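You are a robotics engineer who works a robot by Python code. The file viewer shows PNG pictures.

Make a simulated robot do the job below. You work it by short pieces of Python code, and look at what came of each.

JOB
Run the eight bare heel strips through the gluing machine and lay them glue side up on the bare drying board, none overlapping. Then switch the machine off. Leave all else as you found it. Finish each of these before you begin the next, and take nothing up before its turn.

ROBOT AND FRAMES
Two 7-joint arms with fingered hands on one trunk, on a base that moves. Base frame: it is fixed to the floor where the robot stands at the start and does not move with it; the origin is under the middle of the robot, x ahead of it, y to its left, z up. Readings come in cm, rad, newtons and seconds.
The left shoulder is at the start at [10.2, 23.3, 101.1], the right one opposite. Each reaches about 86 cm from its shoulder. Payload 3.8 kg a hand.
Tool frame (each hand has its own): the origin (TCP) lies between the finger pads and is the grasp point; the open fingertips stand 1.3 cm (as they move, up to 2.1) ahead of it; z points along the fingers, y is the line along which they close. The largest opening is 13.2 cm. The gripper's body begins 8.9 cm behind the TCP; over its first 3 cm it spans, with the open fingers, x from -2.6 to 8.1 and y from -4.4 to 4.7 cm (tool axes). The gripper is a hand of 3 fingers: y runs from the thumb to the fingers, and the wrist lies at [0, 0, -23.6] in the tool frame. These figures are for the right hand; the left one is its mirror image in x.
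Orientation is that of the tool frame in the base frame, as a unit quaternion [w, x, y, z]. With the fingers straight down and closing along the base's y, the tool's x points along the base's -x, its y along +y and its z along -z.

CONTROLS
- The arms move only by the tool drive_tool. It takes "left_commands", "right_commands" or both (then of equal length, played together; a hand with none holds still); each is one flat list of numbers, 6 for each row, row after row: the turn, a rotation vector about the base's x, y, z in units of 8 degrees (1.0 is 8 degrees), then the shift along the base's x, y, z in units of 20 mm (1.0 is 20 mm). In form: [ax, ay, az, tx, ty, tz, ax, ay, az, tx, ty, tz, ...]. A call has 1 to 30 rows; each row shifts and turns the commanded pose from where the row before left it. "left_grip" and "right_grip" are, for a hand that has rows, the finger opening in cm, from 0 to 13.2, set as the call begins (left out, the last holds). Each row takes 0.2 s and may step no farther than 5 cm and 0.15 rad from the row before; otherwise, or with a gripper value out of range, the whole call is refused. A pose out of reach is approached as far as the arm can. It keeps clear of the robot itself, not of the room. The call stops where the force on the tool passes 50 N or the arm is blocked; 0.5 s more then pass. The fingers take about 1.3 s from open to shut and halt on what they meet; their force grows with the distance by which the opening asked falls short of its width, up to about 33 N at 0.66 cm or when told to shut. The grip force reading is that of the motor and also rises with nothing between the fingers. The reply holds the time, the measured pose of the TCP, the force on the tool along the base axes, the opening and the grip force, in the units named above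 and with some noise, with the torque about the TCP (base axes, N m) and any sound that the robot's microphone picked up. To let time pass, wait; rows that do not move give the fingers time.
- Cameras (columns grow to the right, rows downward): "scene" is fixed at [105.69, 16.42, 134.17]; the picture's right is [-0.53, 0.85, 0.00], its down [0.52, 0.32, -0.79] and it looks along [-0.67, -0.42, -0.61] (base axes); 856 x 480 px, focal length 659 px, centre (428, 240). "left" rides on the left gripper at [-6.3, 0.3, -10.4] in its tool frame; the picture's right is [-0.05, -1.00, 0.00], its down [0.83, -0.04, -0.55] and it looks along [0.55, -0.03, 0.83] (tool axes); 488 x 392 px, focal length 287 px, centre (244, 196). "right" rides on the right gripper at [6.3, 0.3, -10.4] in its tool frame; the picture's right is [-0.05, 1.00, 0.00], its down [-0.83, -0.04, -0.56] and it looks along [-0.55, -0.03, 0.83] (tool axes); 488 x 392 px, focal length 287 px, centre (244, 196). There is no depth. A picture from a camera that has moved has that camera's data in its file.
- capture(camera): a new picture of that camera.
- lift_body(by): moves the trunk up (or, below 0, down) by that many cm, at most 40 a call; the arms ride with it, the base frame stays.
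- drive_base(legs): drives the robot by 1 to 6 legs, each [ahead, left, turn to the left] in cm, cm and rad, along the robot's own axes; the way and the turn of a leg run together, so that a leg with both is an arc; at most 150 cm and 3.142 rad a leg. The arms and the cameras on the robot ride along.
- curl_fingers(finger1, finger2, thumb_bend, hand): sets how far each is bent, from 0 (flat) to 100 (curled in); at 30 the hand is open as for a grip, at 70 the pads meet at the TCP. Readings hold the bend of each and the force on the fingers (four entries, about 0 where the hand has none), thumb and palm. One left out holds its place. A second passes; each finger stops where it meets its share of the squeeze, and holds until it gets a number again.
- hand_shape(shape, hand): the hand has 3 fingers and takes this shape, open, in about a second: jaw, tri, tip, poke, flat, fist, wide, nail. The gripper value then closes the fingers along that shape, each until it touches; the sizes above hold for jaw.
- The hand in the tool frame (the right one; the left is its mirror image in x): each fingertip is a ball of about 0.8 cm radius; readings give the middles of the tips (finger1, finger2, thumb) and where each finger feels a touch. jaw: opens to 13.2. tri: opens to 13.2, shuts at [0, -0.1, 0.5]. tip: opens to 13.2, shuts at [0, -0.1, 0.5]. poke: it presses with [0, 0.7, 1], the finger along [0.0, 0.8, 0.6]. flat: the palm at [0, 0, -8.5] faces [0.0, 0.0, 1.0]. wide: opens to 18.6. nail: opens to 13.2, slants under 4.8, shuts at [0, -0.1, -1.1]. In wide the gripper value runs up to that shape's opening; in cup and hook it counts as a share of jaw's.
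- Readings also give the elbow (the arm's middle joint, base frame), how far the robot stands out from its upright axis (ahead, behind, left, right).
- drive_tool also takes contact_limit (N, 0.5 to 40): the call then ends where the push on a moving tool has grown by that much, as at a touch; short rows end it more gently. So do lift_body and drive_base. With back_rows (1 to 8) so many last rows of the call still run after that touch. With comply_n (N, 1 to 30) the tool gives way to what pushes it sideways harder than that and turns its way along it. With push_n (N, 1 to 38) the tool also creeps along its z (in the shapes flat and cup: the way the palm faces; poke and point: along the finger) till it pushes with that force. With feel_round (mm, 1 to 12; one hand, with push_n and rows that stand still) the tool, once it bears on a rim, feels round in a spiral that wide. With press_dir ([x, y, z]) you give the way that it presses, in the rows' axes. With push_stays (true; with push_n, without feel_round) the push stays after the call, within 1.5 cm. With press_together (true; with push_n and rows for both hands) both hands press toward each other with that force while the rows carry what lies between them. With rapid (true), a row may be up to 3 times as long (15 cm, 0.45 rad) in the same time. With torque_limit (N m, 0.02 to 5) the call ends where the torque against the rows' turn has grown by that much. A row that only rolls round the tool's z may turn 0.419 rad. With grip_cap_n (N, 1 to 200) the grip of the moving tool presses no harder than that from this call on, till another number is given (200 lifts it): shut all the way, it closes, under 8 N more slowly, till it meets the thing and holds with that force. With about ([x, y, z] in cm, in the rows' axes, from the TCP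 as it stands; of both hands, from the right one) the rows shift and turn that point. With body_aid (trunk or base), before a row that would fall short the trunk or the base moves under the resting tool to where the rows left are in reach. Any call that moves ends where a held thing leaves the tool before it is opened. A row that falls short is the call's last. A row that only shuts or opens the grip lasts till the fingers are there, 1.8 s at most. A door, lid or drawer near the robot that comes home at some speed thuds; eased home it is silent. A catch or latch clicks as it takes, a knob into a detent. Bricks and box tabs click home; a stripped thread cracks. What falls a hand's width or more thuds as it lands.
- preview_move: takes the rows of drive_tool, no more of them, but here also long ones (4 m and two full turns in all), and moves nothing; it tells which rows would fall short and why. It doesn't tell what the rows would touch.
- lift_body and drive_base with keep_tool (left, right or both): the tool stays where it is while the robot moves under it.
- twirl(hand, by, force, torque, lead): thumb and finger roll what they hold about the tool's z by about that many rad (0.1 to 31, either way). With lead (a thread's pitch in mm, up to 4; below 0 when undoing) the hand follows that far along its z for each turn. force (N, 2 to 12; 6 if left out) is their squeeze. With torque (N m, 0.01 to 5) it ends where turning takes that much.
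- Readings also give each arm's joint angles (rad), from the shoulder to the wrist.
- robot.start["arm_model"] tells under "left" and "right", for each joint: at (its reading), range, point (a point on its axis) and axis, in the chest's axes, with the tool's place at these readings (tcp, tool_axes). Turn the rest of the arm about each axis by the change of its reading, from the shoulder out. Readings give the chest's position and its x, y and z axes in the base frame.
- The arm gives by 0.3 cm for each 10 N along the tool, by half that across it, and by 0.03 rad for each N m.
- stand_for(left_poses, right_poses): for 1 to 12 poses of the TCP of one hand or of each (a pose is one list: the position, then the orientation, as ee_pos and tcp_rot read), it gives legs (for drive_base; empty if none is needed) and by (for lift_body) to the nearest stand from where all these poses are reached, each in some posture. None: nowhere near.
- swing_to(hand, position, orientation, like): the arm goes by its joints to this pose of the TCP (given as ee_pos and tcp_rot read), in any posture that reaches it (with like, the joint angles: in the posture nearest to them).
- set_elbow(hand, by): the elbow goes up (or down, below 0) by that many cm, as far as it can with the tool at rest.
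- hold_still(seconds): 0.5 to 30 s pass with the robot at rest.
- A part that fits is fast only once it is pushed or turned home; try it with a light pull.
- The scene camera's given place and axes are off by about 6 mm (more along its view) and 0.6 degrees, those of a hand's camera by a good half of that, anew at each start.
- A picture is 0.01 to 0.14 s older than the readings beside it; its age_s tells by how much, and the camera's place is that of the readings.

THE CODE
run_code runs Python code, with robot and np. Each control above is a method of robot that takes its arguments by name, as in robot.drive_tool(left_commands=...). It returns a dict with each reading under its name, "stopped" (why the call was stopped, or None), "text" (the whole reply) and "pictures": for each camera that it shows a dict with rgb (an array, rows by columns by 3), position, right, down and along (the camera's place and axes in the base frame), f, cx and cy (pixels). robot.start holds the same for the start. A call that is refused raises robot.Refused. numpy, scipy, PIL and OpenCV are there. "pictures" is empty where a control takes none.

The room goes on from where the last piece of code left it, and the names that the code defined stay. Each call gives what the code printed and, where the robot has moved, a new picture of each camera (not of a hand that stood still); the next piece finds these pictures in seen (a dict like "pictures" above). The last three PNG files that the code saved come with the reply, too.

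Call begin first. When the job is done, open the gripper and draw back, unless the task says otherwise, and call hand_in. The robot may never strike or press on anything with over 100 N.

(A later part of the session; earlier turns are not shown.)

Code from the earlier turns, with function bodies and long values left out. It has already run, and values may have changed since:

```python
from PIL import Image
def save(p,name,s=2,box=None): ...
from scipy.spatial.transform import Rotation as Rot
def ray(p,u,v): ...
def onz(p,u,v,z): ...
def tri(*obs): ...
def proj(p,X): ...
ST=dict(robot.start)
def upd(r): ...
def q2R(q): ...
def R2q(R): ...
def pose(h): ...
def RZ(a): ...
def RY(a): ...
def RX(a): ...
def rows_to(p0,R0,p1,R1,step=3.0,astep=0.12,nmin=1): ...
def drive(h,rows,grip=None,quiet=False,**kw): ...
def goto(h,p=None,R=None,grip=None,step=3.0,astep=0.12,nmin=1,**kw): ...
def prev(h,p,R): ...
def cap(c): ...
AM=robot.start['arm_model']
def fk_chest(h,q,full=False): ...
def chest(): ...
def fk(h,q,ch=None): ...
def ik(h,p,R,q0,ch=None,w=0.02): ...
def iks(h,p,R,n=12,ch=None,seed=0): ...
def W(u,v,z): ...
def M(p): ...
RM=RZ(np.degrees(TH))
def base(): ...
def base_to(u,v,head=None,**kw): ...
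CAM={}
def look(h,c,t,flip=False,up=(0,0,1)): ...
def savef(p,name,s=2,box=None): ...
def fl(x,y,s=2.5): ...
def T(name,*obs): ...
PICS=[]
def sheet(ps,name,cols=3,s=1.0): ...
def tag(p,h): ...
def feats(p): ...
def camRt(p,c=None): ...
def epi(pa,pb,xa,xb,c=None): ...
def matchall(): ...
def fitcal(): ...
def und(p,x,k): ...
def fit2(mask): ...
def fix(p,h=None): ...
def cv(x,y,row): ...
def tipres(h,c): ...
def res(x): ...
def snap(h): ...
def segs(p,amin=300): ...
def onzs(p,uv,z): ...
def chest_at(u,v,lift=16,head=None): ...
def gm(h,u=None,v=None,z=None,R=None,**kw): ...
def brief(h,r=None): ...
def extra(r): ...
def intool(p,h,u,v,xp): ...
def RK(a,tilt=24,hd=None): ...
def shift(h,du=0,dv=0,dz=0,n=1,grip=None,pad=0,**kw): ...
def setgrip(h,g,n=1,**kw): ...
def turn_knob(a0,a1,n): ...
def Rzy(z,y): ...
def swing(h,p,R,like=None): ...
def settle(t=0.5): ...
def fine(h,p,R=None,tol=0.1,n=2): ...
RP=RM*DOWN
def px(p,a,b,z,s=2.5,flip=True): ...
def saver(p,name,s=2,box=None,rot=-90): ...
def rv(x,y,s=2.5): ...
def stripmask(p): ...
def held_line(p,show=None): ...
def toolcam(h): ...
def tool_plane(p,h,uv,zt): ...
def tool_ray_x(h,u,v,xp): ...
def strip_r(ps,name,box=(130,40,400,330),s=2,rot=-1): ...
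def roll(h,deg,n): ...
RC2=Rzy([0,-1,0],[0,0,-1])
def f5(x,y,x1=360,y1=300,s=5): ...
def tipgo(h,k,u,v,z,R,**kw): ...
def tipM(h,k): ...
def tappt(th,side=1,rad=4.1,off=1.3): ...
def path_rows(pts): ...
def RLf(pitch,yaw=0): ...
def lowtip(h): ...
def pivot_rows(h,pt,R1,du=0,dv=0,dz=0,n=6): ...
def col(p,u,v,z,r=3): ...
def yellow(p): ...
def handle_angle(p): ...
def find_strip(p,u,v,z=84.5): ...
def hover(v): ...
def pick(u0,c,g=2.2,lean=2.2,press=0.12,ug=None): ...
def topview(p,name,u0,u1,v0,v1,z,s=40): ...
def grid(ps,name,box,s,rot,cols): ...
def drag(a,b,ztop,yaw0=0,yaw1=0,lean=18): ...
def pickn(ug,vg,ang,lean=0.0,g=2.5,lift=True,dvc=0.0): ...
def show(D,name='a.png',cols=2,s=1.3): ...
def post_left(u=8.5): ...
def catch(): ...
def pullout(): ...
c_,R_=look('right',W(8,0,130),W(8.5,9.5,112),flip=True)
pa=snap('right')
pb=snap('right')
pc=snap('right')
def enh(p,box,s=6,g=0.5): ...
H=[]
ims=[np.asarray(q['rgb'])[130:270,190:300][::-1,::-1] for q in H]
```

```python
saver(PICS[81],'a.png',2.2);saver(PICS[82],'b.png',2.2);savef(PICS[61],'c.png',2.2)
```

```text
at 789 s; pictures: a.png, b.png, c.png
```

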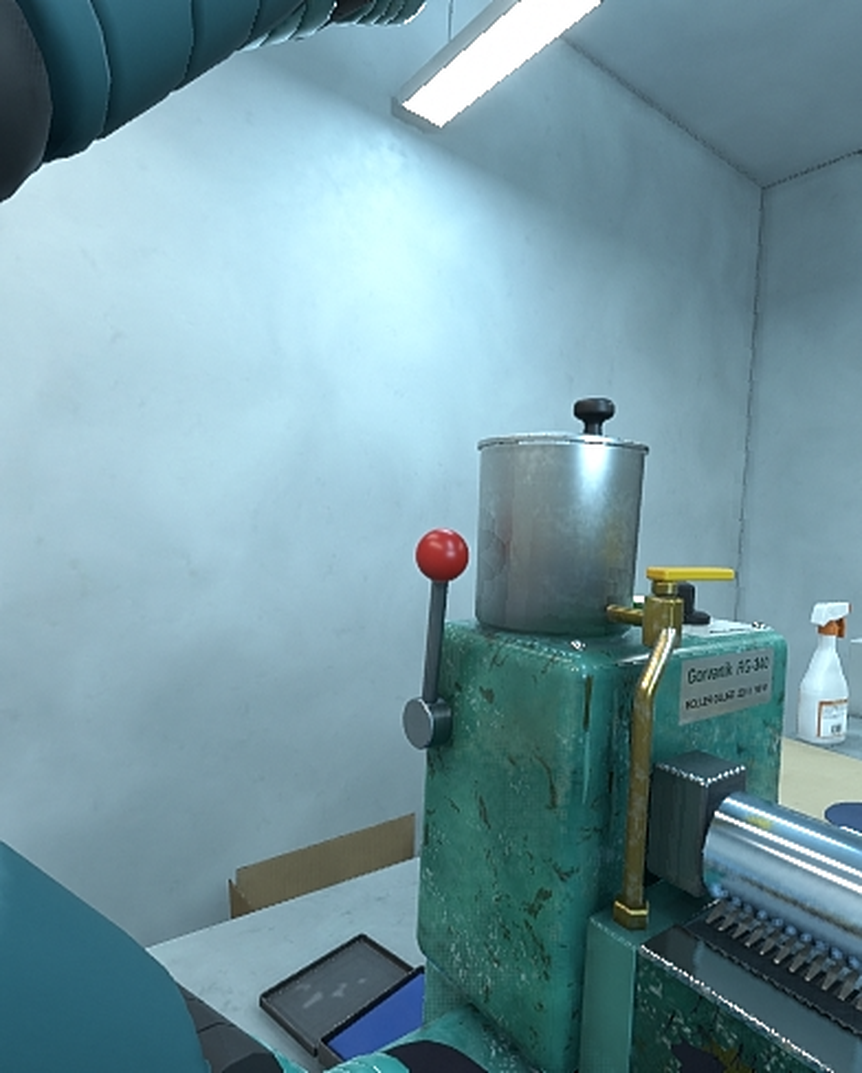

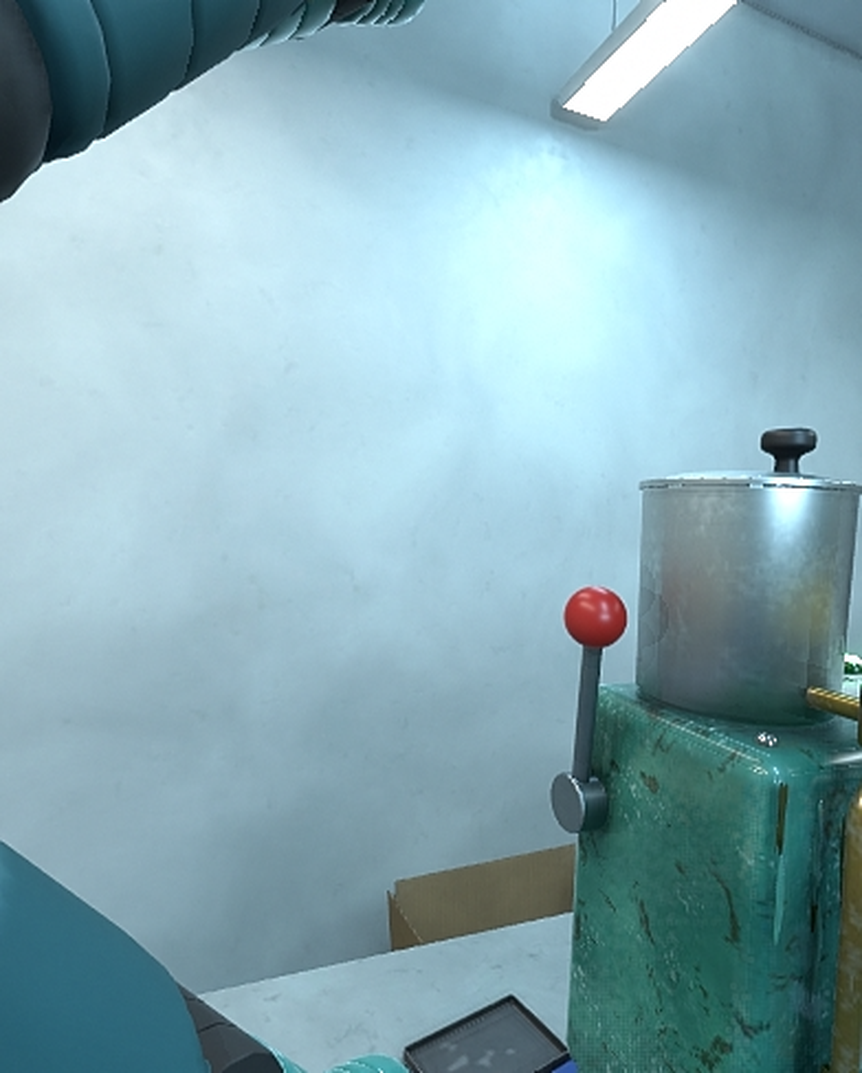

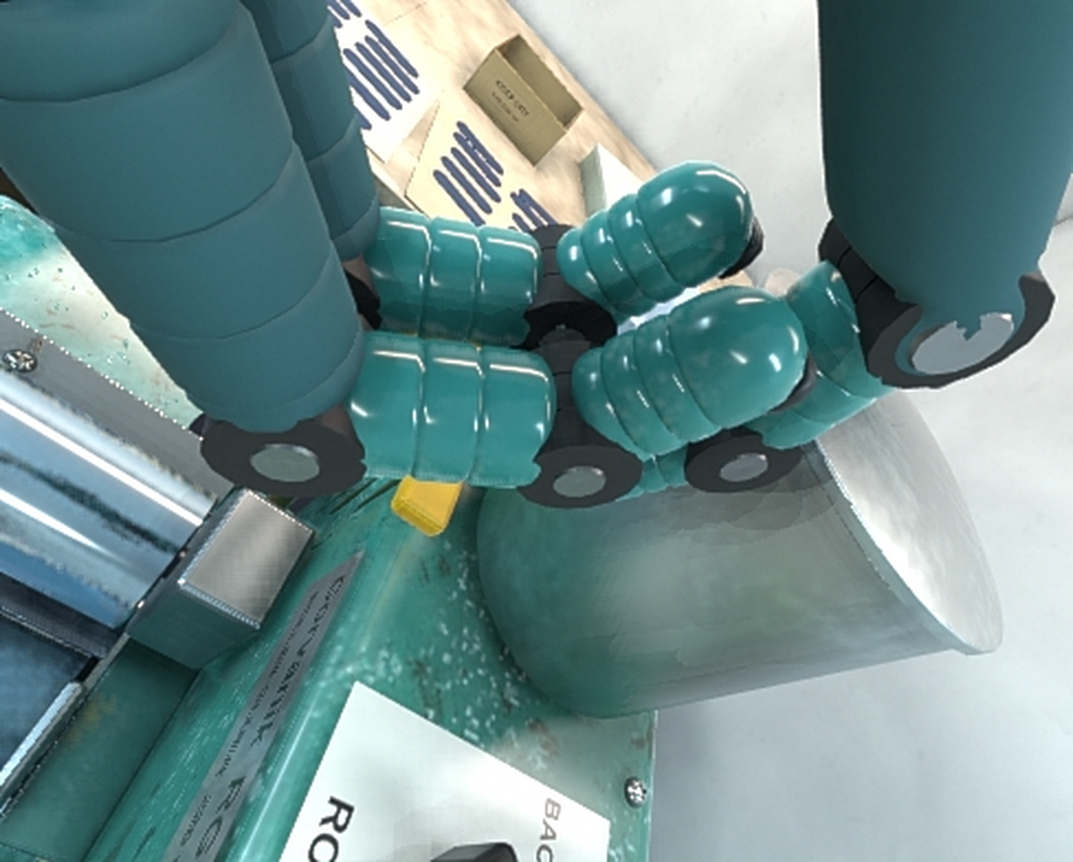

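```python
for i,q in enumerate(PICS[:48]):
    m=M(q['position']);a=RM.inv().apply(q['along'])
    x,y=proj(q,W(10,0,96.8));d=(W(10,0,96.8)-q['position'])@q['along']
    if d>0 and 0<x<488 and 0<y<392: print(i,m.round(0),a.round(2),round(x),round(y),round(d))
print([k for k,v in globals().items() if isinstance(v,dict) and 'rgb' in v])
```

```text
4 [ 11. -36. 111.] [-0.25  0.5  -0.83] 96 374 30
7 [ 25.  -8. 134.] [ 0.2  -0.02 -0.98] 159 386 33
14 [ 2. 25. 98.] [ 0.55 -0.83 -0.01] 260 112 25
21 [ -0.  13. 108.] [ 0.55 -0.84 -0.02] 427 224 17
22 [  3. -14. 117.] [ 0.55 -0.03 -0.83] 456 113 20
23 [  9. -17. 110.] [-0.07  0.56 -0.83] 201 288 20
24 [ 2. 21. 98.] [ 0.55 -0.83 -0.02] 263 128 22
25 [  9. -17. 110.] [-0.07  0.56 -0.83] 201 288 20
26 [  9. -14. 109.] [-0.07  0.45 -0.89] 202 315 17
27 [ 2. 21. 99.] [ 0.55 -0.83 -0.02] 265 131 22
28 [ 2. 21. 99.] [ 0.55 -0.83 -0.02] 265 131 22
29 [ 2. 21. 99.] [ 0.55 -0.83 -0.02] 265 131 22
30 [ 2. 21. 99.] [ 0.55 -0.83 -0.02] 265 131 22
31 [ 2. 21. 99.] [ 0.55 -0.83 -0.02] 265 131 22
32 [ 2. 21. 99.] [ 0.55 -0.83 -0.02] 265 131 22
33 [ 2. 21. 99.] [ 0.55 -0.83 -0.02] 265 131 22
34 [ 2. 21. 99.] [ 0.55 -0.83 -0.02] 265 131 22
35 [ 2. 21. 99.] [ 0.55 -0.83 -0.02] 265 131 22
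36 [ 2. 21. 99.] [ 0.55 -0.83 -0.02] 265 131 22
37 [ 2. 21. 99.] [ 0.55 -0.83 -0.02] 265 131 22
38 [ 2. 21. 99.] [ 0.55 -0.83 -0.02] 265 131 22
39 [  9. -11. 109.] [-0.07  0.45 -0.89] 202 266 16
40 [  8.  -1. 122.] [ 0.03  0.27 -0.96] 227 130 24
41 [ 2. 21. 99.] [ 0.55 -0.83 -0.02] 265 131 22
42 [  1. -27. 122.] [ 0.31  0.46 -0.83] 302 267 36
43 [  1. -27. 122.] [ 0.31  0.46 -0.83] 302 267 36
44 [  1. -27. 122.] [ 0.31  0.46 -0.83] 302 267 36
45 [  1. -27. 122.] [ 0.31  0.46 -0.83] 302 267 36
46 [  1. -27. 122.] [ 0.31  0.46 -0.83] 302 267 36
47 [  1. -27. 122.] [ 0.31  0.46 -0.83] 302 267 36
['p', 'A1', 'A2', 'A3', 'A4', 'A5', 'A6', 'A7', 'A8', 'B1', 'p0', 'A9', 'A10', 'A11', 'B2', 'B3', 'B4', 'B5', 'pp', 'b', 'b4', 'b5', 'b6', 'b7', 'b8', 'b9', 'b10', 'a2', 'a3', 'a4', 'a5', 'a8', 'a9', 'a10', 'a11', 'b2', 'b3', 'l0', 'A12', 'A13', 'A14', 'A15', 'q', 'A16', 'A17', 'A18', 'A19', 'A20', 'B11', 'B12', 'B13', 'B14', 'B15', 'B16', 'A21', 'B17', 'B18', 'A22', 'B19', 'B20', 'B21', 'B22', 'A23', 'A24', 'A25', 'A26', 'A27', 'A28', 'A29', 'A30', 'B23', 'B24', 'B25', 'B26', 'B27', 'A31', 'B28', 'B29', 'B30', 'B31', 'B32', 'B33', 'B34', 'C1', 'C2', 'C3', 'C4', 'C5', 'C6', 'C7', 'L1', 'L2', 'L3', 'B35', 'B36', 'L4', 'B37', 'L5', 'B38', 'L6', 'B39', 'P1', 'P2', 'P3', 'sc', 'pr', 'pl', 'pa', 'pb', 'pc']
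at 789 s; pictures: none, as the robot has not moved
```

```python
a=np.rot90(enh(PICS[14],(200,0,320,300),4,0.6),-1);b=np.rot90(enh(PICS[143],(200,0,320,300),4,0.6),-1)
Image.fromarray(np.vstack([a,b])).save('a.png')
a=enh(PICS[26],(60,270,400,350),4,0.6)[::-1,::-1];b=enh(PICS[144],(60,290,400,370),4,0.6)[::-1,::-1]
Image.fromarray(np.vstack([a,b])).save('b.png')
a=np.rot90(enh(PICS[21],(340,60,488,392),4,0.6),-1);Image.fromarray(a).save('c.png')
```

```text
at 789 s; pictures: a.png, b.png, c.png
```

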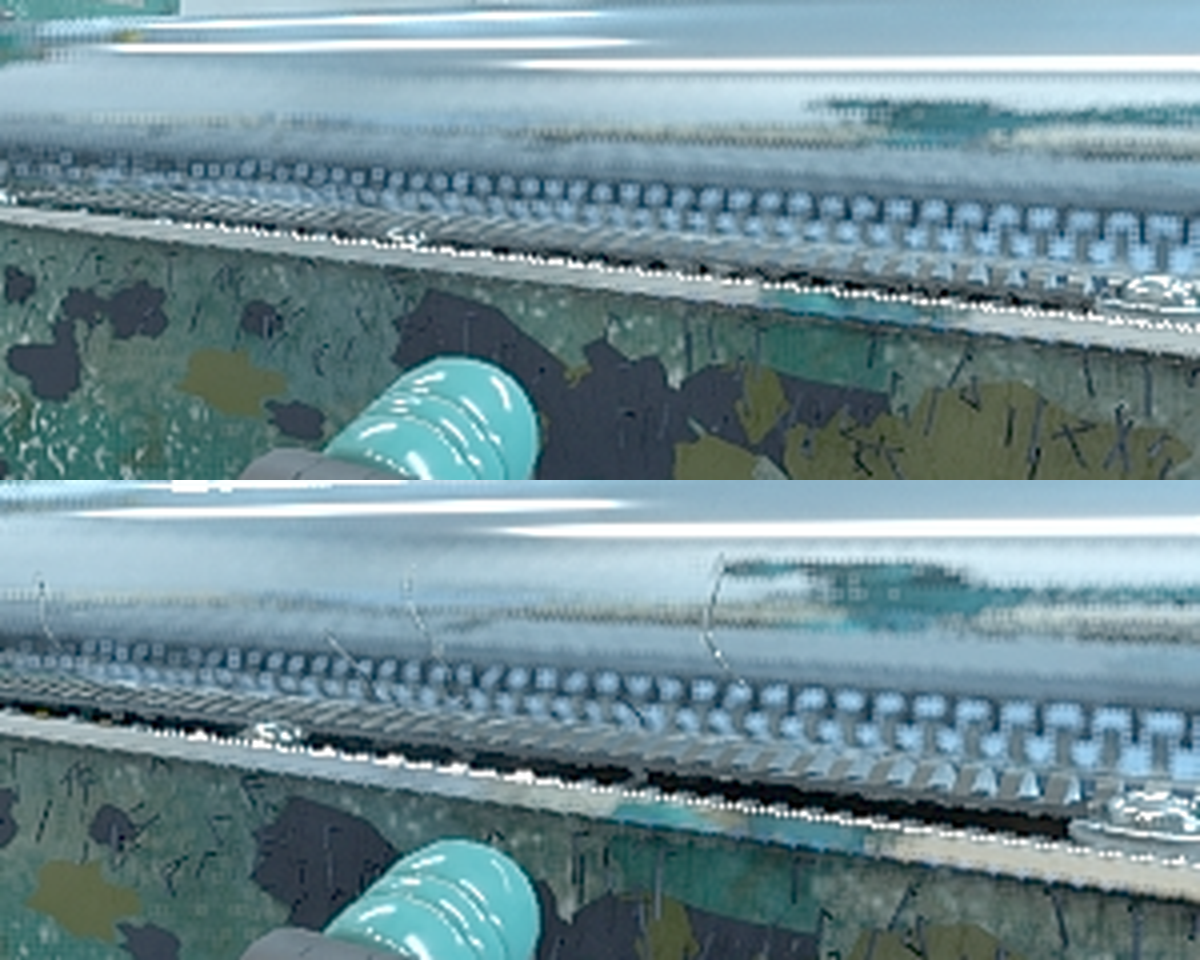

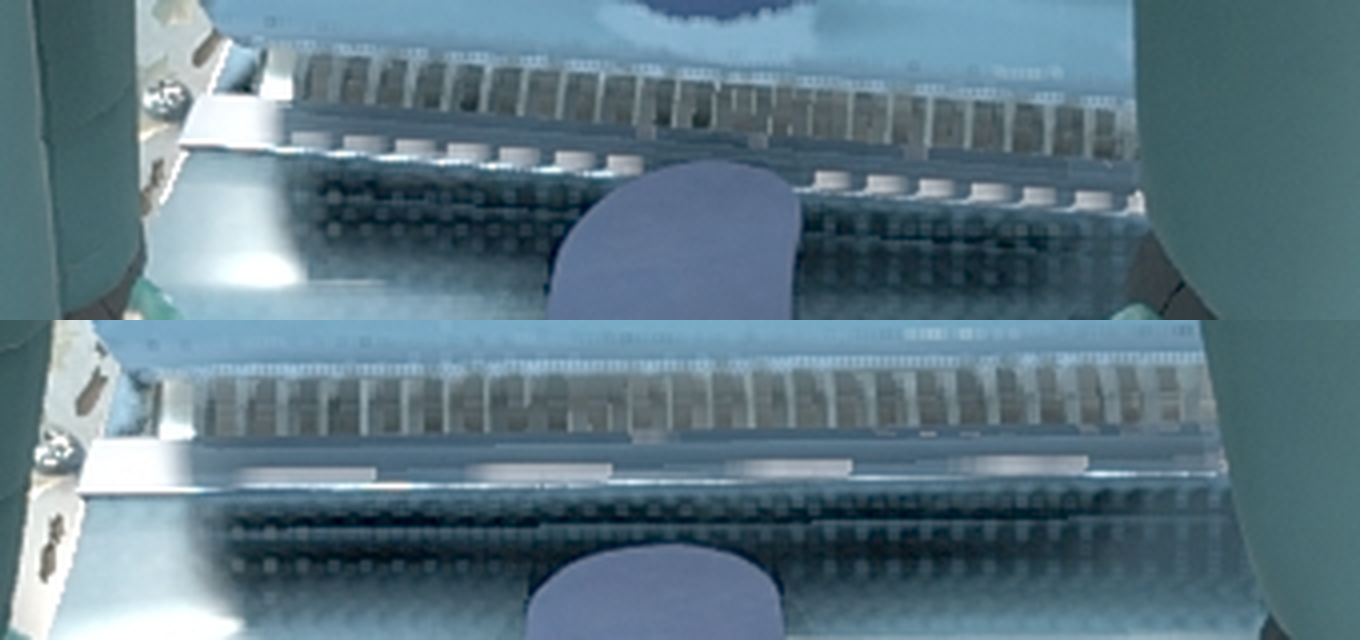

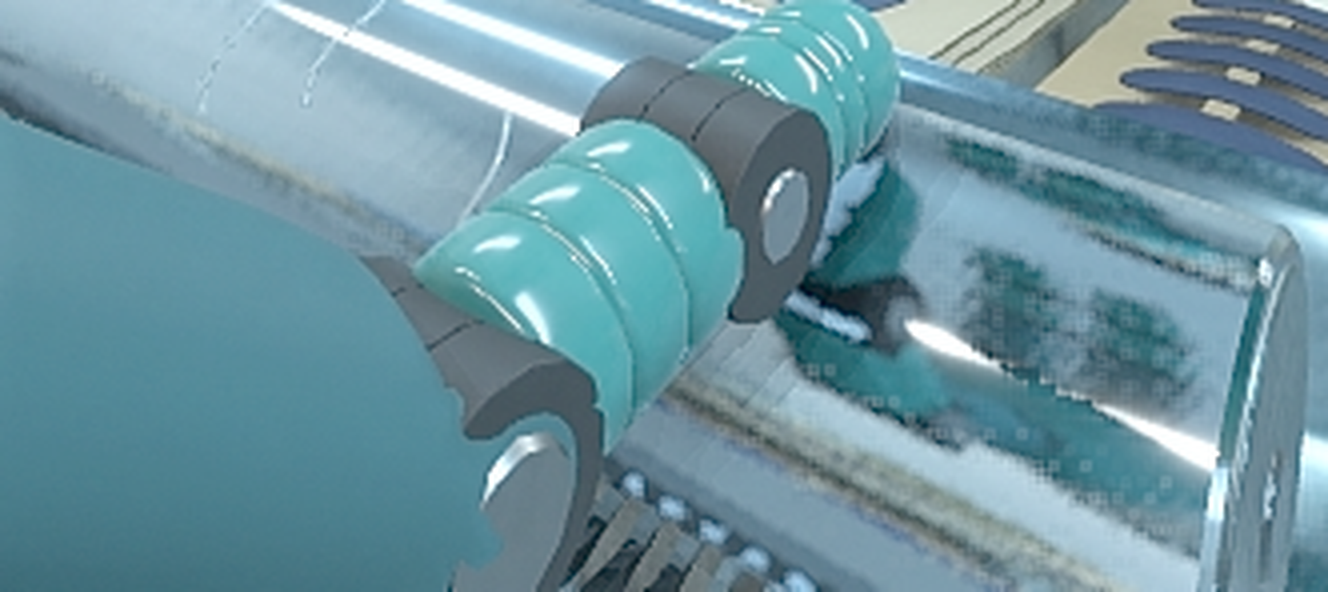

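```python
gm('left',6,20,114,quiet=True)
q=PICS[93]
Rc=Rot.from_matrix(np.array([q['right'],q['down'],q['along']]).T);RTR=Rc*CAM['right'][1].inv();PTR=np.array(q['position'])-RTR.apply(CAM['right'][0])
print(M(PTR),RM.inv().apply(RTR.apply([0,0,1])))
gm('right',4,0,116,quiet=True)
goto('right',PTR,RTR);settle()
p=snap('right')
Image.fromarray(np.hstack([enh(PICS[93],(170,110,290,260)),enh(p,(170,110,290,260))])).save('a.png')
```

```text
[  0.92   1.17 106.61] [-0.   -0.33 -0.94]
right t 794.8 M [  0.67   0.97 106.49] z [-0.01 -0.33 -0.94] y [-1.   -0.04  0.02] F [ 0.6  0.5 -0.3] gap 12.09 gF 0.0 elb [ -8. -20. 132.] stop None
at 796 s; pictures: scene, right, left, a.png
```

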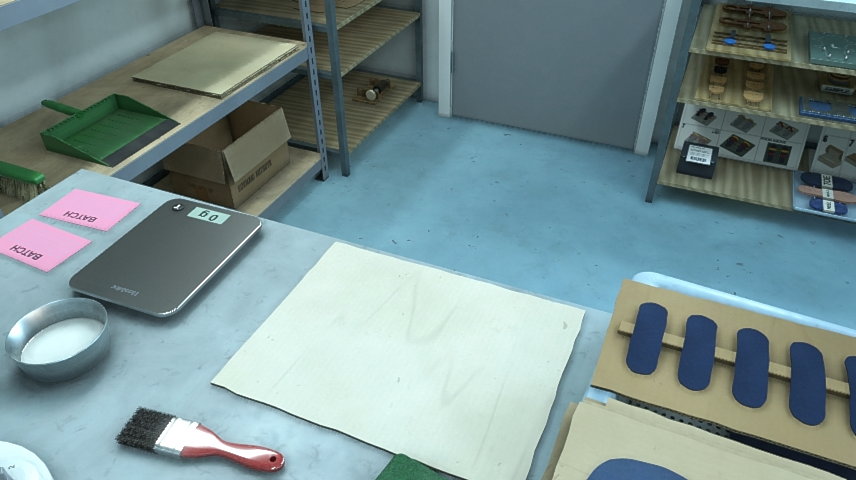

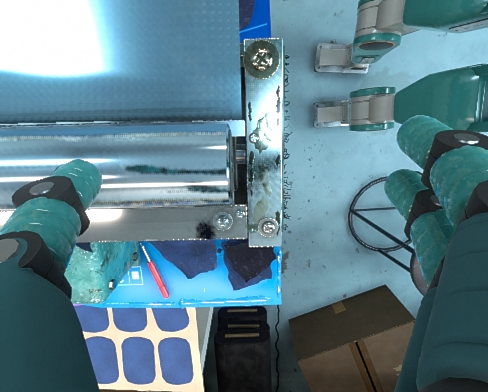

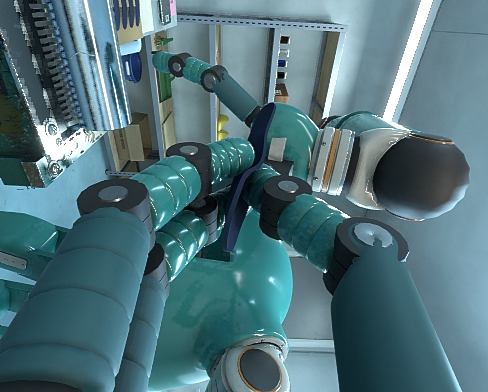

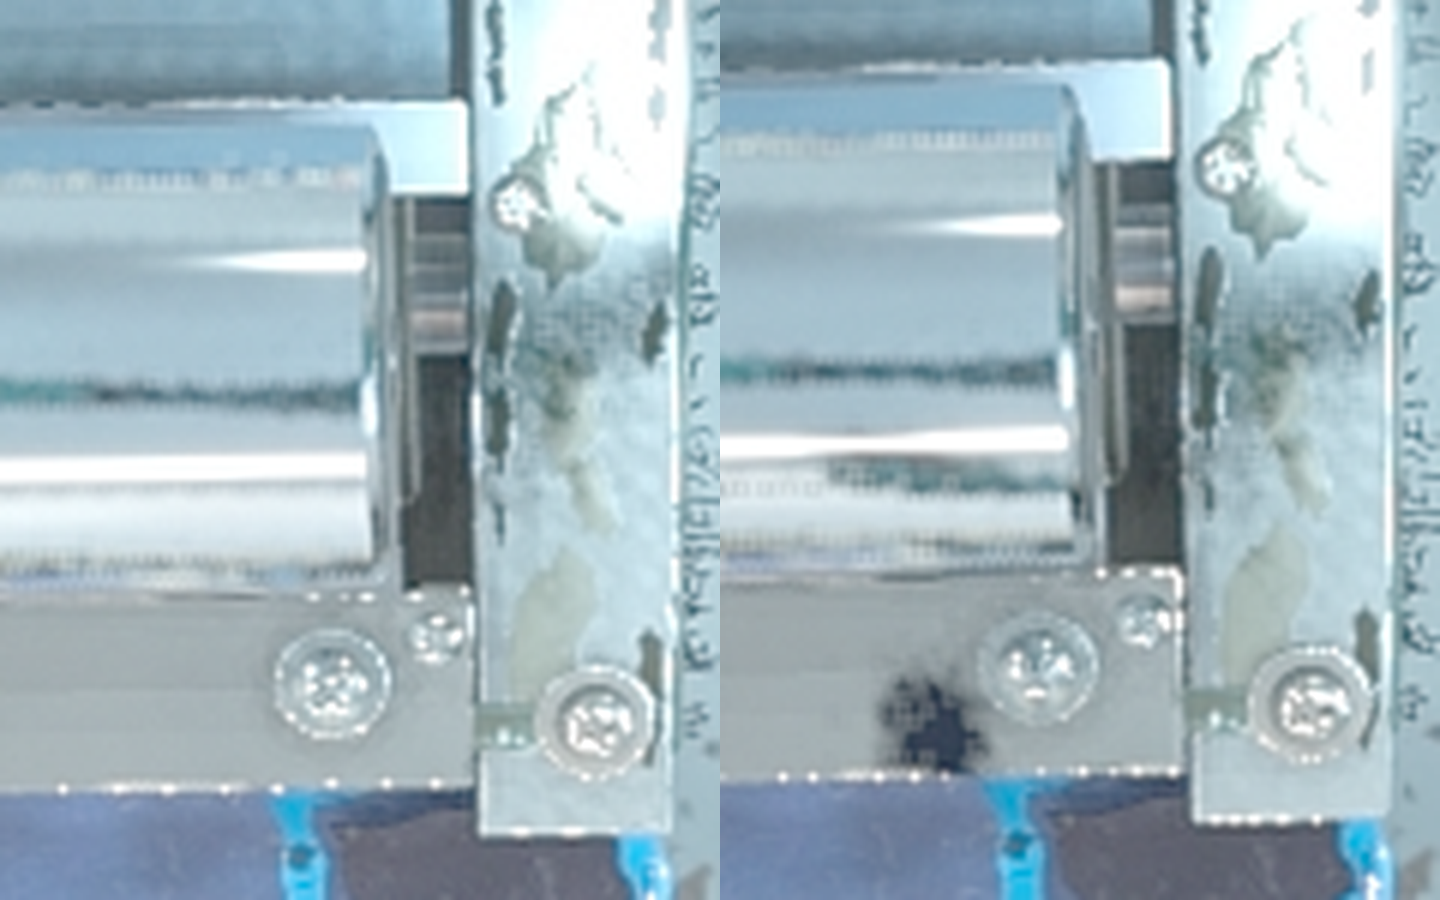

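```python
gm('right',0,0,116,quiet=True)
gm('right',-6,-36,114,RP,grip=3.8,quiet=True);brief('right')
print(ST['right_joint angles'],ST['left_joint angles'])
prev('left',W(2,8,114),RLf(20,0))
gm('left',2,8,114,RLf(20,0));print(ST['left_joint angles'])
p=snap('left');save(p,'a.png',1.5)
```

```text
right t 802.1 M [ -5.96 -36.16 114.19] z [-0. -0. -1.] y [ 0.  1. -0.] F [-0.1  0.1  1.1] gap 3.87 gF 0.0 elb [-22. -62. 136.] stop None
[2.581, 1.55, -1.826, 2.224, 2.222, -1.564, -0.476] [0.56, 1.237, -0.005, 1.384, -0.367, 1.583, -1.325]
left hand would fall short: row 8, 9, 10, 11, 12 (row 8: joint 1 at its end (1 is at the shoulder); short by 0.9 cm and 0.105 rad; the last pose is in reach with the trunk moved by -20.0 cm; with body_aid the robot looks for a place from which the rows are in reach)
left fingertips at the last pose, as now bent (base frame): [[33.8, 78.4, 113.5], [34.3, 76.0, 113.6], [34.2, 77.2, 114.4]]
   >> left hand out of reach, approached as far as the arm can: row 10 (row 10: joint 1, 4 at its end (1 is at the shoulder); short by 0.8 cm and 0.105 rad)
left t 805.6 M [  3.5   12.19 114.09] z [ 0.82 -0.52 -0.23] y [-0.22  0.07 -0.97] F [0.  0.2 0.4] gap 0.0 gF 5.2 elb [-39.  42. 125.] stop None
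[-1.175, 1.628, 1.321, 2.519, 0.211, -0.182, -1.552]
at 806 s; pictures: scene, right, left, a.png
```

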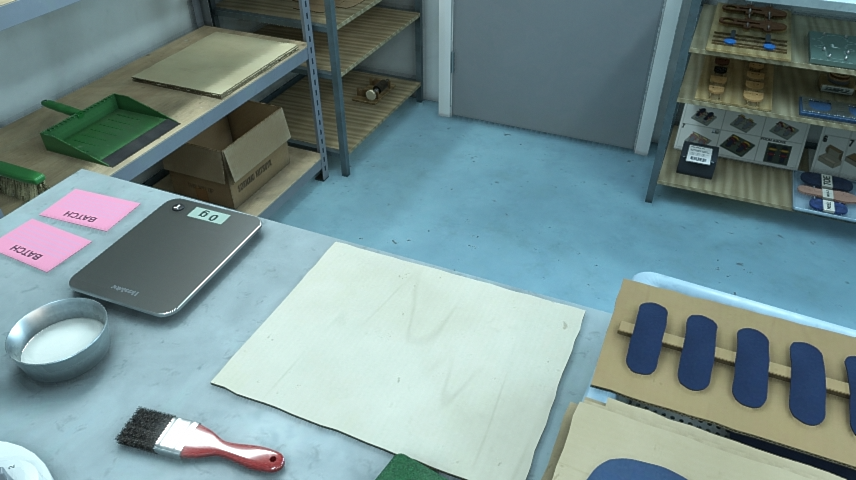

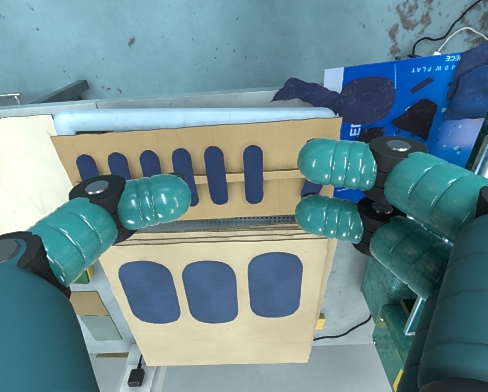

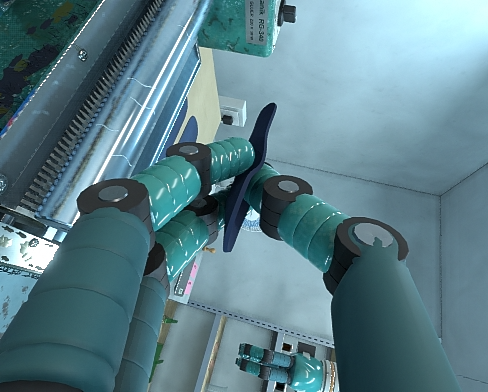

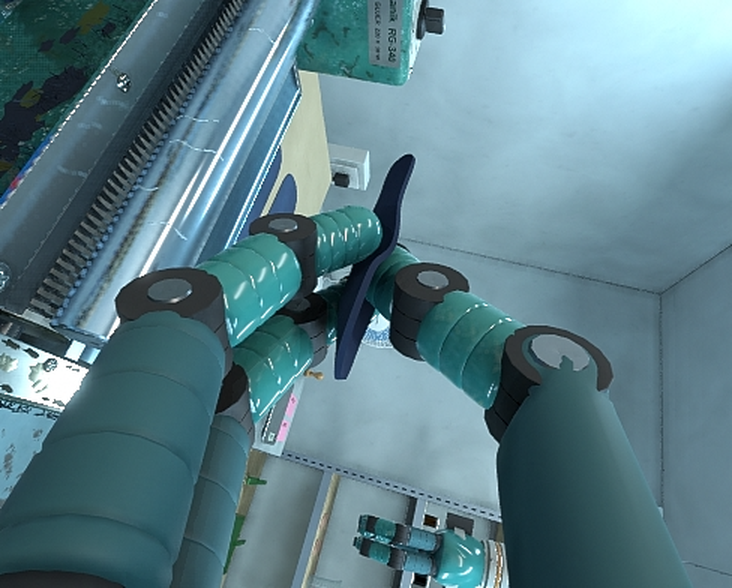

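```python
gm('left',8,16,113,RC2);print(ST['left_joint angles'])
base_to(-43,-100)
brief('left');brief('right');print(ST['left_joint angles'])
for yaw in (0,-20): prev('left',W(19.5,-77,88),RLf(42,yaw))
```

```text
left t 810.0 M [  8.    15.92 113.03] z [-0.01 -1.   -0.01] y [-0.    0.01 -1.  ] F [-0.3 -0.7 -0.4] gap 0.0 gF 4.8 elb [-17.  35. 128.] stop None
[-1.054, 2.395, 0.628, 1.281, 0.686, 1.649, -2.155]
base [-42.85 -99.23   0.  ] 0.134 stop None t 818.1
left t 818.1 M [  2.24 -70.4  113.06] z [-0.01 -1.   -0.  ] y [-0.  0. -1.] F [ 0.3  0.6 -0.8] gap 0.0 gF 4.8 elb [-23. -51. 128.] stop None
right t 818.1 M [ -11.75 -122.34  114.17] z [ 0. -0. -1.] y [ 0.01  1.   -0.  ] F [-0.3  0.4 -0.5] gap 3.87 gF 0.1 elb [ -28. -148.  136.] stop None
[-1.056, 2.395, 0.628, 1.283, 0.686, 1.646, -2.155]
left hand would fall short: row 9, 10, 11, 12, 13 (row 9: joint 2, 7 at its end (1 is at the shoulder); short by 0.3 cm and 0.017 rad; another posture of the arm reaches the last pose; with body_aid the robot looks for a place from which the rows are in reach)
left fingertips at the last pose, as now bent (base frame): [[62.1, -3.6, 87.2], [62.6, -5.9, 87.4], [62.8, -4.7, 88.0]]
left hand would fall short: row 10, 11 (row 10: joint 1, 2, 7 at its end (1 is at the shoulder); short by 2.8 cm and 0.122 rad; another posture of the arm reaches the last pose; with body_aid the robot looks for a place from which the rows are in reach)
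left fingertips at the last pose, as now bent (base frame): [[62.6, -3.7, 87.2], [62.2, -6.0, 87.4], [62.9, -5.0, 88.0]]
at 818 s; pictures: scene, right, left
```

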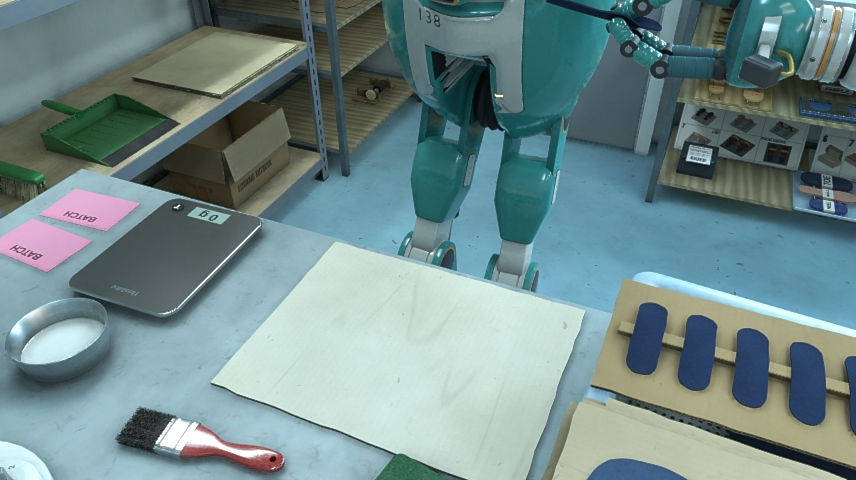

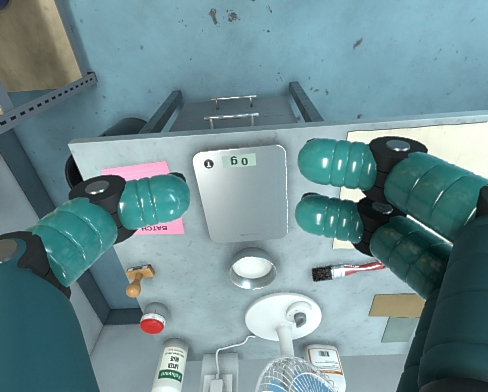

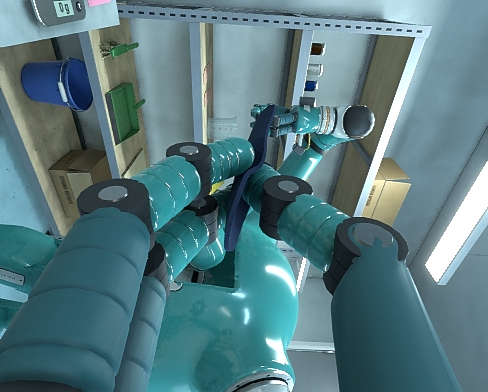

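```python
r=upd(robot.set_elbow(hand='left',by=-22));extra(r);brief('left');print(ST['left_joint angles'])
for yaw in (0,-20): prev('left',W(19.5,-77,88),RLf(42,yaw))
print(AM['left']['range'])
```

```text
>> left hand out of reach, approached as far as the arm can: row 1
left t 821.1 M [  2.21 -70.45 113.09] z [-0.01 -1.   -0.01] y [-0.    0.01 -1.  ] F [0.  1.7 0.1] gap 0.0 gF 4.8 elb [-24. -51. 127.] stop None
[-1.124, 2.365, 0.742, 1.276, 0.632, 1.621, -2.121]
left hand would fall short: row 10, 11, 12, 13 (row 10: joint 2, 7 at its end (1 is at the shoulder); short by 2.4 cm and 0.14 rad; another posture of the arm reaches the last pose; with body_aid the robot looks for a place from which the rows are in reach)
left fingertips at the last pose, as now bent (base frame): [[62.2, -3.6, 87.2], [62.7, -5.9, 87.4], [62.9, -4.7, 88.0]]
left hand would fall short: row 10, 11 (row 10: joint 1, 2, 7 at its end (1 is at the shoulder); short by 2.8 cm and 0.122 rad; another posture of the arm reaches the last pose; with body_aid the robot looks for a place from which the rows are in reach)
left fingertips at the last pose, as now bent (base frame): [[62.6, -3.7, 87.2], [62.2, -6.0, 87.4], [62.9, -5.0, 88.0]]
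[[-1.15192, 2.96706], [-0.40143, 2.56563], [-2.56563, 2.56563], [0.03491, 2.51327], [-2.86234, 2.86234], [-2.00713, 2.00713], [-3.00197, 3.00197]]
at 821 s; pictures: scene
```

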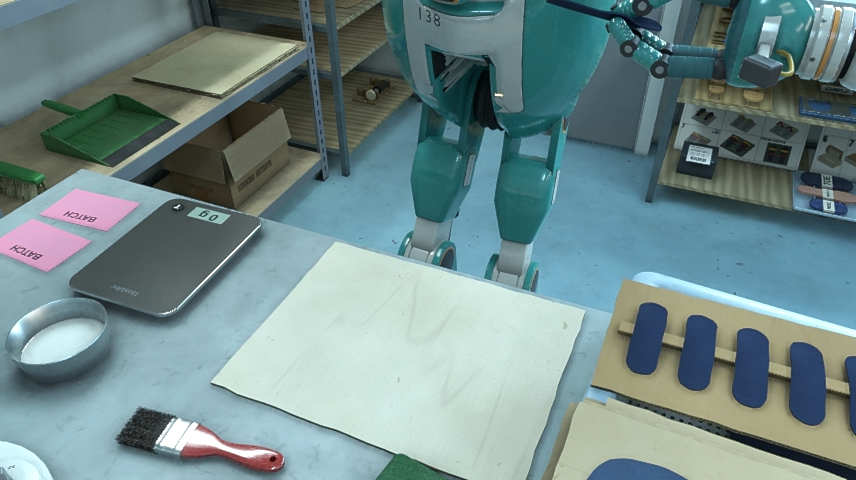

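```python
QC2=np.array([0.56,1.237,-0.005,1.384,-0.367,1.583,-1.325])
q0=np.array(ST['left_joint angles'])
q1,e=ik('left',W(4,-72,110),RC2,QC2);print(q1,e)
for t in np.linspace(0,1,7):
    P,A,el=fk('left',q0+(q1-q0)*t)
    print(M(P),RM.inv().apply(A[:,2]).round(2),RM.inv().apply(A[:,1]).round(2))
for (u,v,z,pt,yaw) in [(19.5,-77,88,42,0),(19.5,-77,78.3,42,0),(19.5,-77,79,66,0),(19.5,-99,78.3,42,0),(19.5,-99,79,66,0),(6.5,-77,78.3,42,0),(6.5,-99,79,66,0)]:
    q,e=ik('left',W(u,v,z),RLf(pt,yaw),q1);print((u,v,z,pt),q.round(2),round(e,2))
```

```text
[ 0.67  1.11 -0.14  1.38 -0.48  1.49 -1.35] 4.929914617959458e-06
[  2.18 -70.54 113.11] [-0.01 -1.   -0.01] [-0.    0.01 -1.  ]
[ -0.22 -63.73 117.35] [ 0.09 -0.99 -0.13] [ 0.05  0.13 -0.99]
[ -2.91 -58.26 118.48] [ 0.2  -0.97 -0.16] [ 0.06  0.18 -0.98]
[ -4.25 -55.46 116.59] [ 0.26 -0.96 -0.13] [ 0.04  0.14 -0.99]
[ -3.11 -56.54 113.14] [ 0.25 -0.97 -0.06] [ 0.02  0.07 -1.  ]
[  0.24 -62.15 110.35] [ 0.16 -0.99 -0.01] [ 0.    0.01 -1.  ]
[  4. -72. 110.] [ 0. -1. -0.] [ 0. -0. -1.]
(19.5, -77, 88, 42) [ 0.87  0.84 -0.68  1.8  -2.74  1.2   0.95] 0.0
(19.5, -77, 78.3, 42) [ 1.04  0.92 -1.2   1.62  0.29 -0.91 -1.76] 0.0
(19.5, -77, 79, 66) [ 1.15  0.82 -1.03  1.38 -2.23  1.14  0.83] 0.0
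(19.5, -99, 78.3, 42) [ 0.95  0.2  -0.81  1.32 -0.06 -1.2  -2.07] 0.0
(19.5, -99, 79, 66) [ 1.42  0.33 -1.24  1.05 -2.26  1.19  1.1 ] 0.0
(6.5, -77, 78.3, 42) [ 0.66  0.99 -0.97  2.09  0.06 -1.17 -1.78] 0.0
(6.5, -99, 79, 66) [ 1.45  0.52 -1.48  1.68 -2.3   1.32  1.6 ] 0.0
at 821 s; pictures: none, as the robot has not moved
```

```python
swing('left',W(4,-72,110),RC2,q1)
for yaw in (0,-20,-45): prev('left',W(19.5,-77,88),RLf(42,yaw))
p=snap('left');save(p,'a.png',1.5)
```

```text
Traceback (most recent call last):
  File "code132", line 1, in <module>
    swing('left',W(4,-72,110),RC2,q1)
    ~~~~~^^^^^^^^^^^^^^^^^^^^^^^^^^^^
  File "code46", line 6, in swing
    r=upd(robot.swing_to(hand=h,position=[float(x) for x in p],orientation=R2q(R),**kw));extra(r);brief(h);print('   q',ST[h+'_joint angles']);return r
          ~~~~~~~~~~~~~~^^^^^^^^^^^^^^^^^^^^^^^^^^^^^^^^^^^^^^^^^^^^^^^^^^^^^^^^^^^^^^^
Refused: it found no way there; nothing moved
at 823 s; pictures: scene
```

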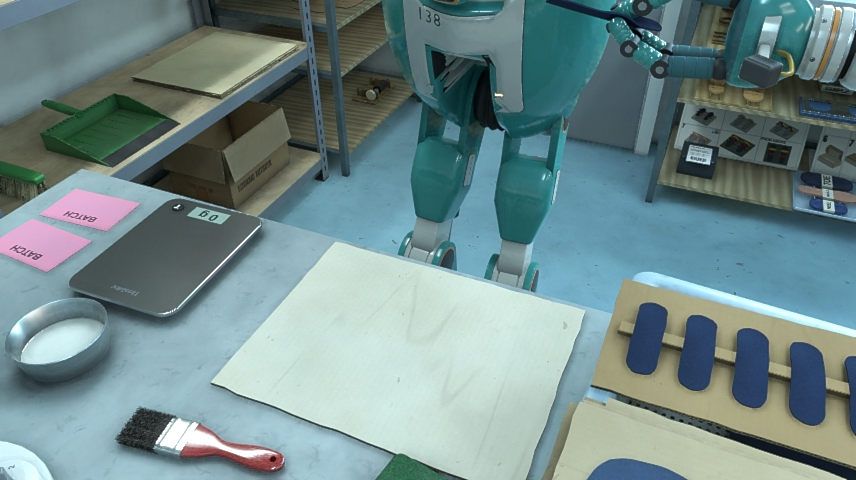

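```python
def jpath(q0,q1,n=7):
    for t in np.linspace(0,1,n):
        P,A,el=fk('left',q0+(q1-q0)*t)
        print('  ',M(P),RM.inv().apply(A[:,2]).round(2),RM.inv().apply(A[:,1]).round(2),M(el[3]).round(0))
QL=np.array([0.9,0.85,-0.8,1.7,0.2,-0.9,-1.7])
q0=np.array(ST['left_joint angles'])
q1,e=ik('left',W(17,-78,96),RLf(35,0),QL);print(q1,e);jpath(q0,q1)
q2,e=ik('left',W(6,-60,112),RC2,QC2);print(q2,e);jpath(q0,q2)
```

```text
[ 1.03  1.05 -0.85  2.04  0.41 -1.26 -1.92] 1.5943454717186705e-05
   [  2.18 -70.54 113.11] [-0.01 -1.   -0.01] [-0.    0.01 -1.  ] [-24. -51. 127.]
   [  7.9  -61.81 113.48] [ 0.49 -0.85 -0.18] [-0.    0.2  -0.98] [-31. -47. 129.]
   [ 11.04 -51.98 111.22] [ 0.82 -0.53 -0.2 ] [-0.11  0.2  -0.97] [-36. -45. 126.]
   [ 13.15 -47.47 104.92] [ 0.94 -0.23 -0.24] [-0.24  0.05 -0.97] [-38. -43. 120.]
   [ 15.98 -52.02  97.63] [ 0.93 -0.07 -0.37] [-0.37 -0.1  -0.92] [-34. -43. 113.]
   [ 18.15 -64.08  94.06] [ 0.86 -0.03 -0.5 ] [-0.5  -0.13 -0.86] [-27. -47. 108.]
   [ 17. -78.  96.] [ 0.82 -0.   -0.57] [-0.57 -0.   -0.82] [-18. -53. 108.]
[ 0.95  1.13 -0.18  0.75 -0.53  1.95 -1.42] 7.692639567326504e-05
   [  2.18 -70.54 113.11] [-0.01 -1.   -0.01] [-0.    0.01 -1.  ] [-24. -51. 127.]
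   [ -0.07 -61.65 120.29] [ 0.1  -0.99 -0.14] [ 0.14  0.15 -0.98] [-30. -48. 130.]
   [ -3.65 -53.68 123.31] [ 0.23 -0.96 -0.17] [ 0.2   0.22 -0.96] [-35. -45. 127.]
   [ -5.9  -48.23 121.7 ] [ 0.31 -0.94 -0.12] [ 0.2   0.19 -0.96] [-37. -43. 122.]
   [ -4.7  -46.99 117.26] [ 0.3  -0.95 -0.04] [ 0.16  0.09 -0.98] [-35. -43. 116.]
   [ -0.   -51.01 113.14] [ 0.2  -0.98  0.01] [ 0.09  0.   -1.  ] [-29. -45. 111.]
   [  6. -60. 112.] [ 0. -1. -0.] [ 0. -0. -1.] [-21. -50. 109.]
at 823 s; pictures: none, as the robot has not moved
```

```python
q1,e=ik('left',W(4,-72,110),RC2,QC2)
for t in (0.5,1.0):
    q=q0+(q1-q0)*t;P,A,_=fk('left',q)
    try: swing('left',P,Rot.from_matrix(A),q)
    except robot.Refused as ex: print(t,ex)
```

```text
left t 827.8 M [ -4.29 -55.49 116.58] z [ 0.26 -0.96 -0.12] y [ 0.04  0.14 -0.99] F [ 0.7  0.1 -0.4] gap 0.0 gF 5.0 elb [-38. -43. 121.] stop None
   q [-0.234, 1.719, 0.342, 1.335, 0.058, 1.55, -1.716]
left t 830.4 M [  4.23 -72.   109.43] z [-0. -1. -0.] y [-0.01  0.01 -1.  ] F [ 0.6 -0.7  0.4] gap 0.0 gF 5.0 elb [-25. -47. 108.] stop None
   q [0.728, 1.239, -0.37, 1.375, -0.298, 1.431, -1.491]
at 830 s; pictures: scene, left
```

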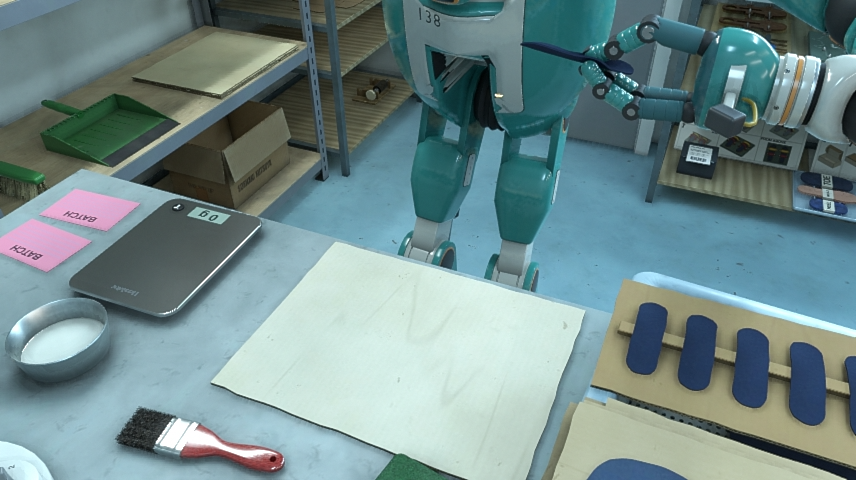

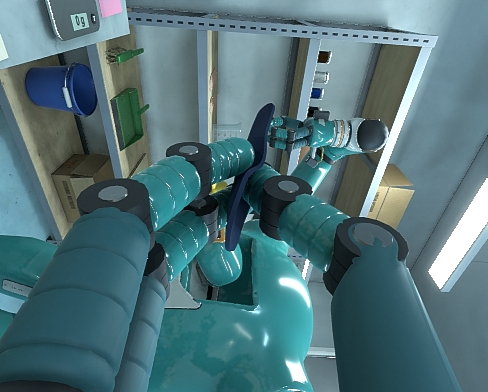

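```python
for yaw in (0,-20): prev('left',W(19,-98.5,86),RLf(42,yaw))
sc=cap('scene')
topview(fix(sc,'scene') if 'scene' in CAM else sc,'a.png',-2,36,-110,-60,76.1,s=22)
```

```text
every row is in reach
left fingertips at the last pose, as now bent (base frame): [[64.5, -25.0, 85.4], [65.0, -27.4, 85.4], [65.1, -26.1, 86.1]]
every row is in reach
left fingertips at the last pose, as now bent (base frame): [[64.9, -25.1, 85.4], [64.6, -27.5, 85.4], [65.1, -26.4, 86.1]]
at 833 s; pictures: scene, a.png
```

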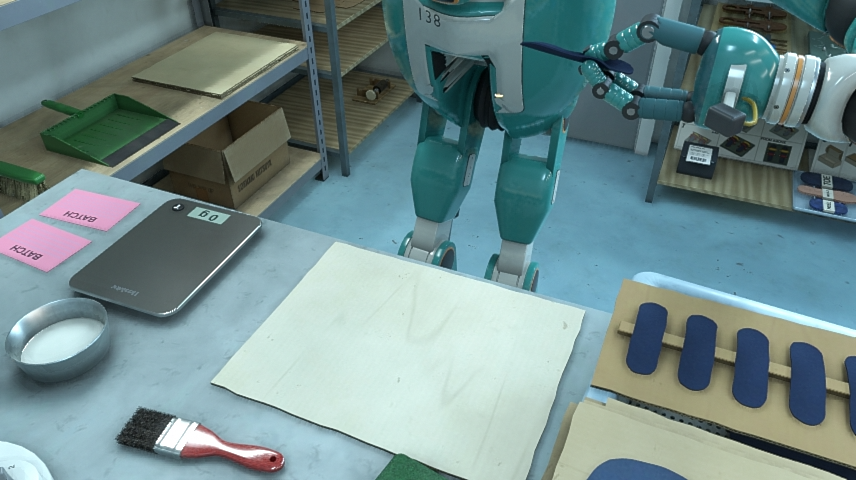

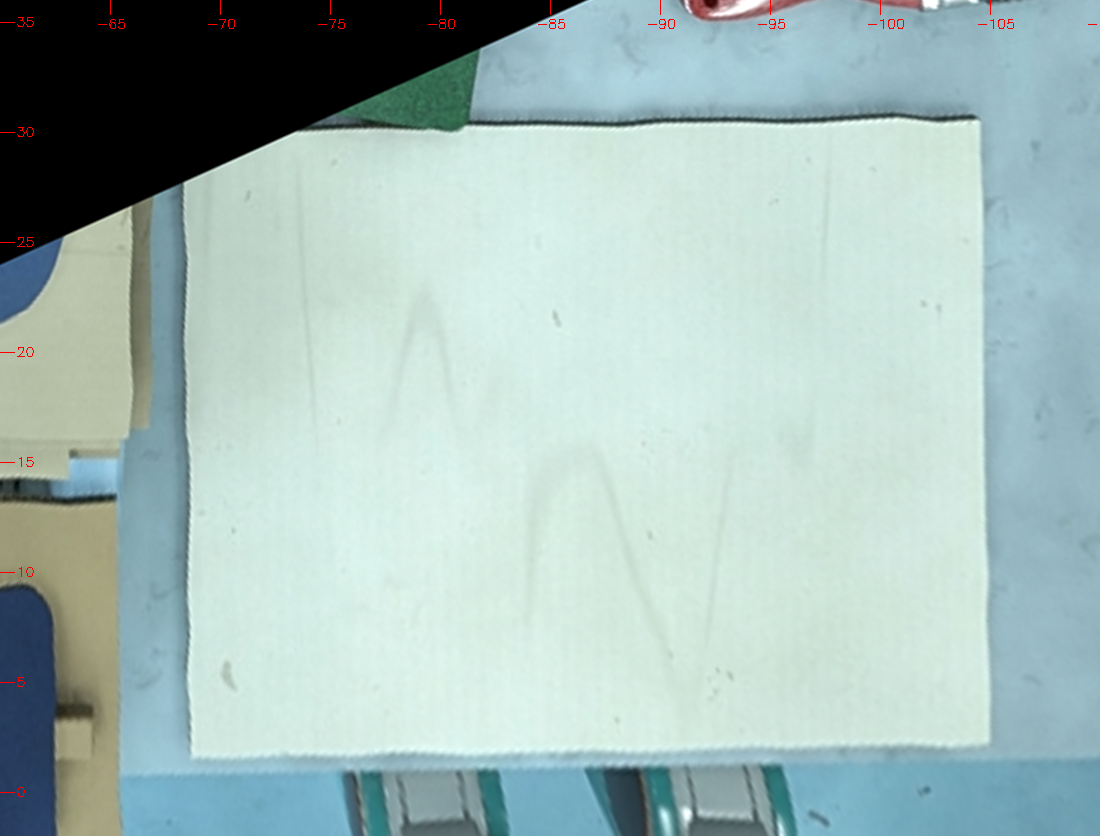

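```python
gm('left',19,-98.5,86,RLf(42,-6));print(ST['left_joint angles'])
gm('left',19,-98.5,82,RLf(42,-6));settle()
sc=cap('scene');p=snap('left')
save(sc,'a.png',3,box=(180,230,480,430));saver(p,'b.png',1.5,rot=90)
print([tipM('left',k) for k in range(3)])
```

```text
left t 838.3 M [ 18.81 -98.62  86.13] z [ 0.74 -0.08 -0.66] y [-0.66  0.07 -0.75] F [-0.   0.4  0. ] gap 0.0 gF 5.3 elb [ -6. -77. 123.] stop None
[1.977, 0.433, -2.155, 1.569, 0.667, -0.843, -1.014]
left t 839.2 M [ 19.12 -98.36  81.88] z [ 0.74 -0.08 -0.67] y [-0.66  0.07 -0.74] F [-0.7  0.2 -0.6] gap 0.0 gF 5.7 elb [ -6. -78. 119.] stop None
[array([ 19.52, -97.09,  81.11]), array([ 19.51, -99.55,  81.32]), array([ 19.95, -98.42,  81.9 ])]
at 840 s; pictures: scene, left, a.png, b.png
```

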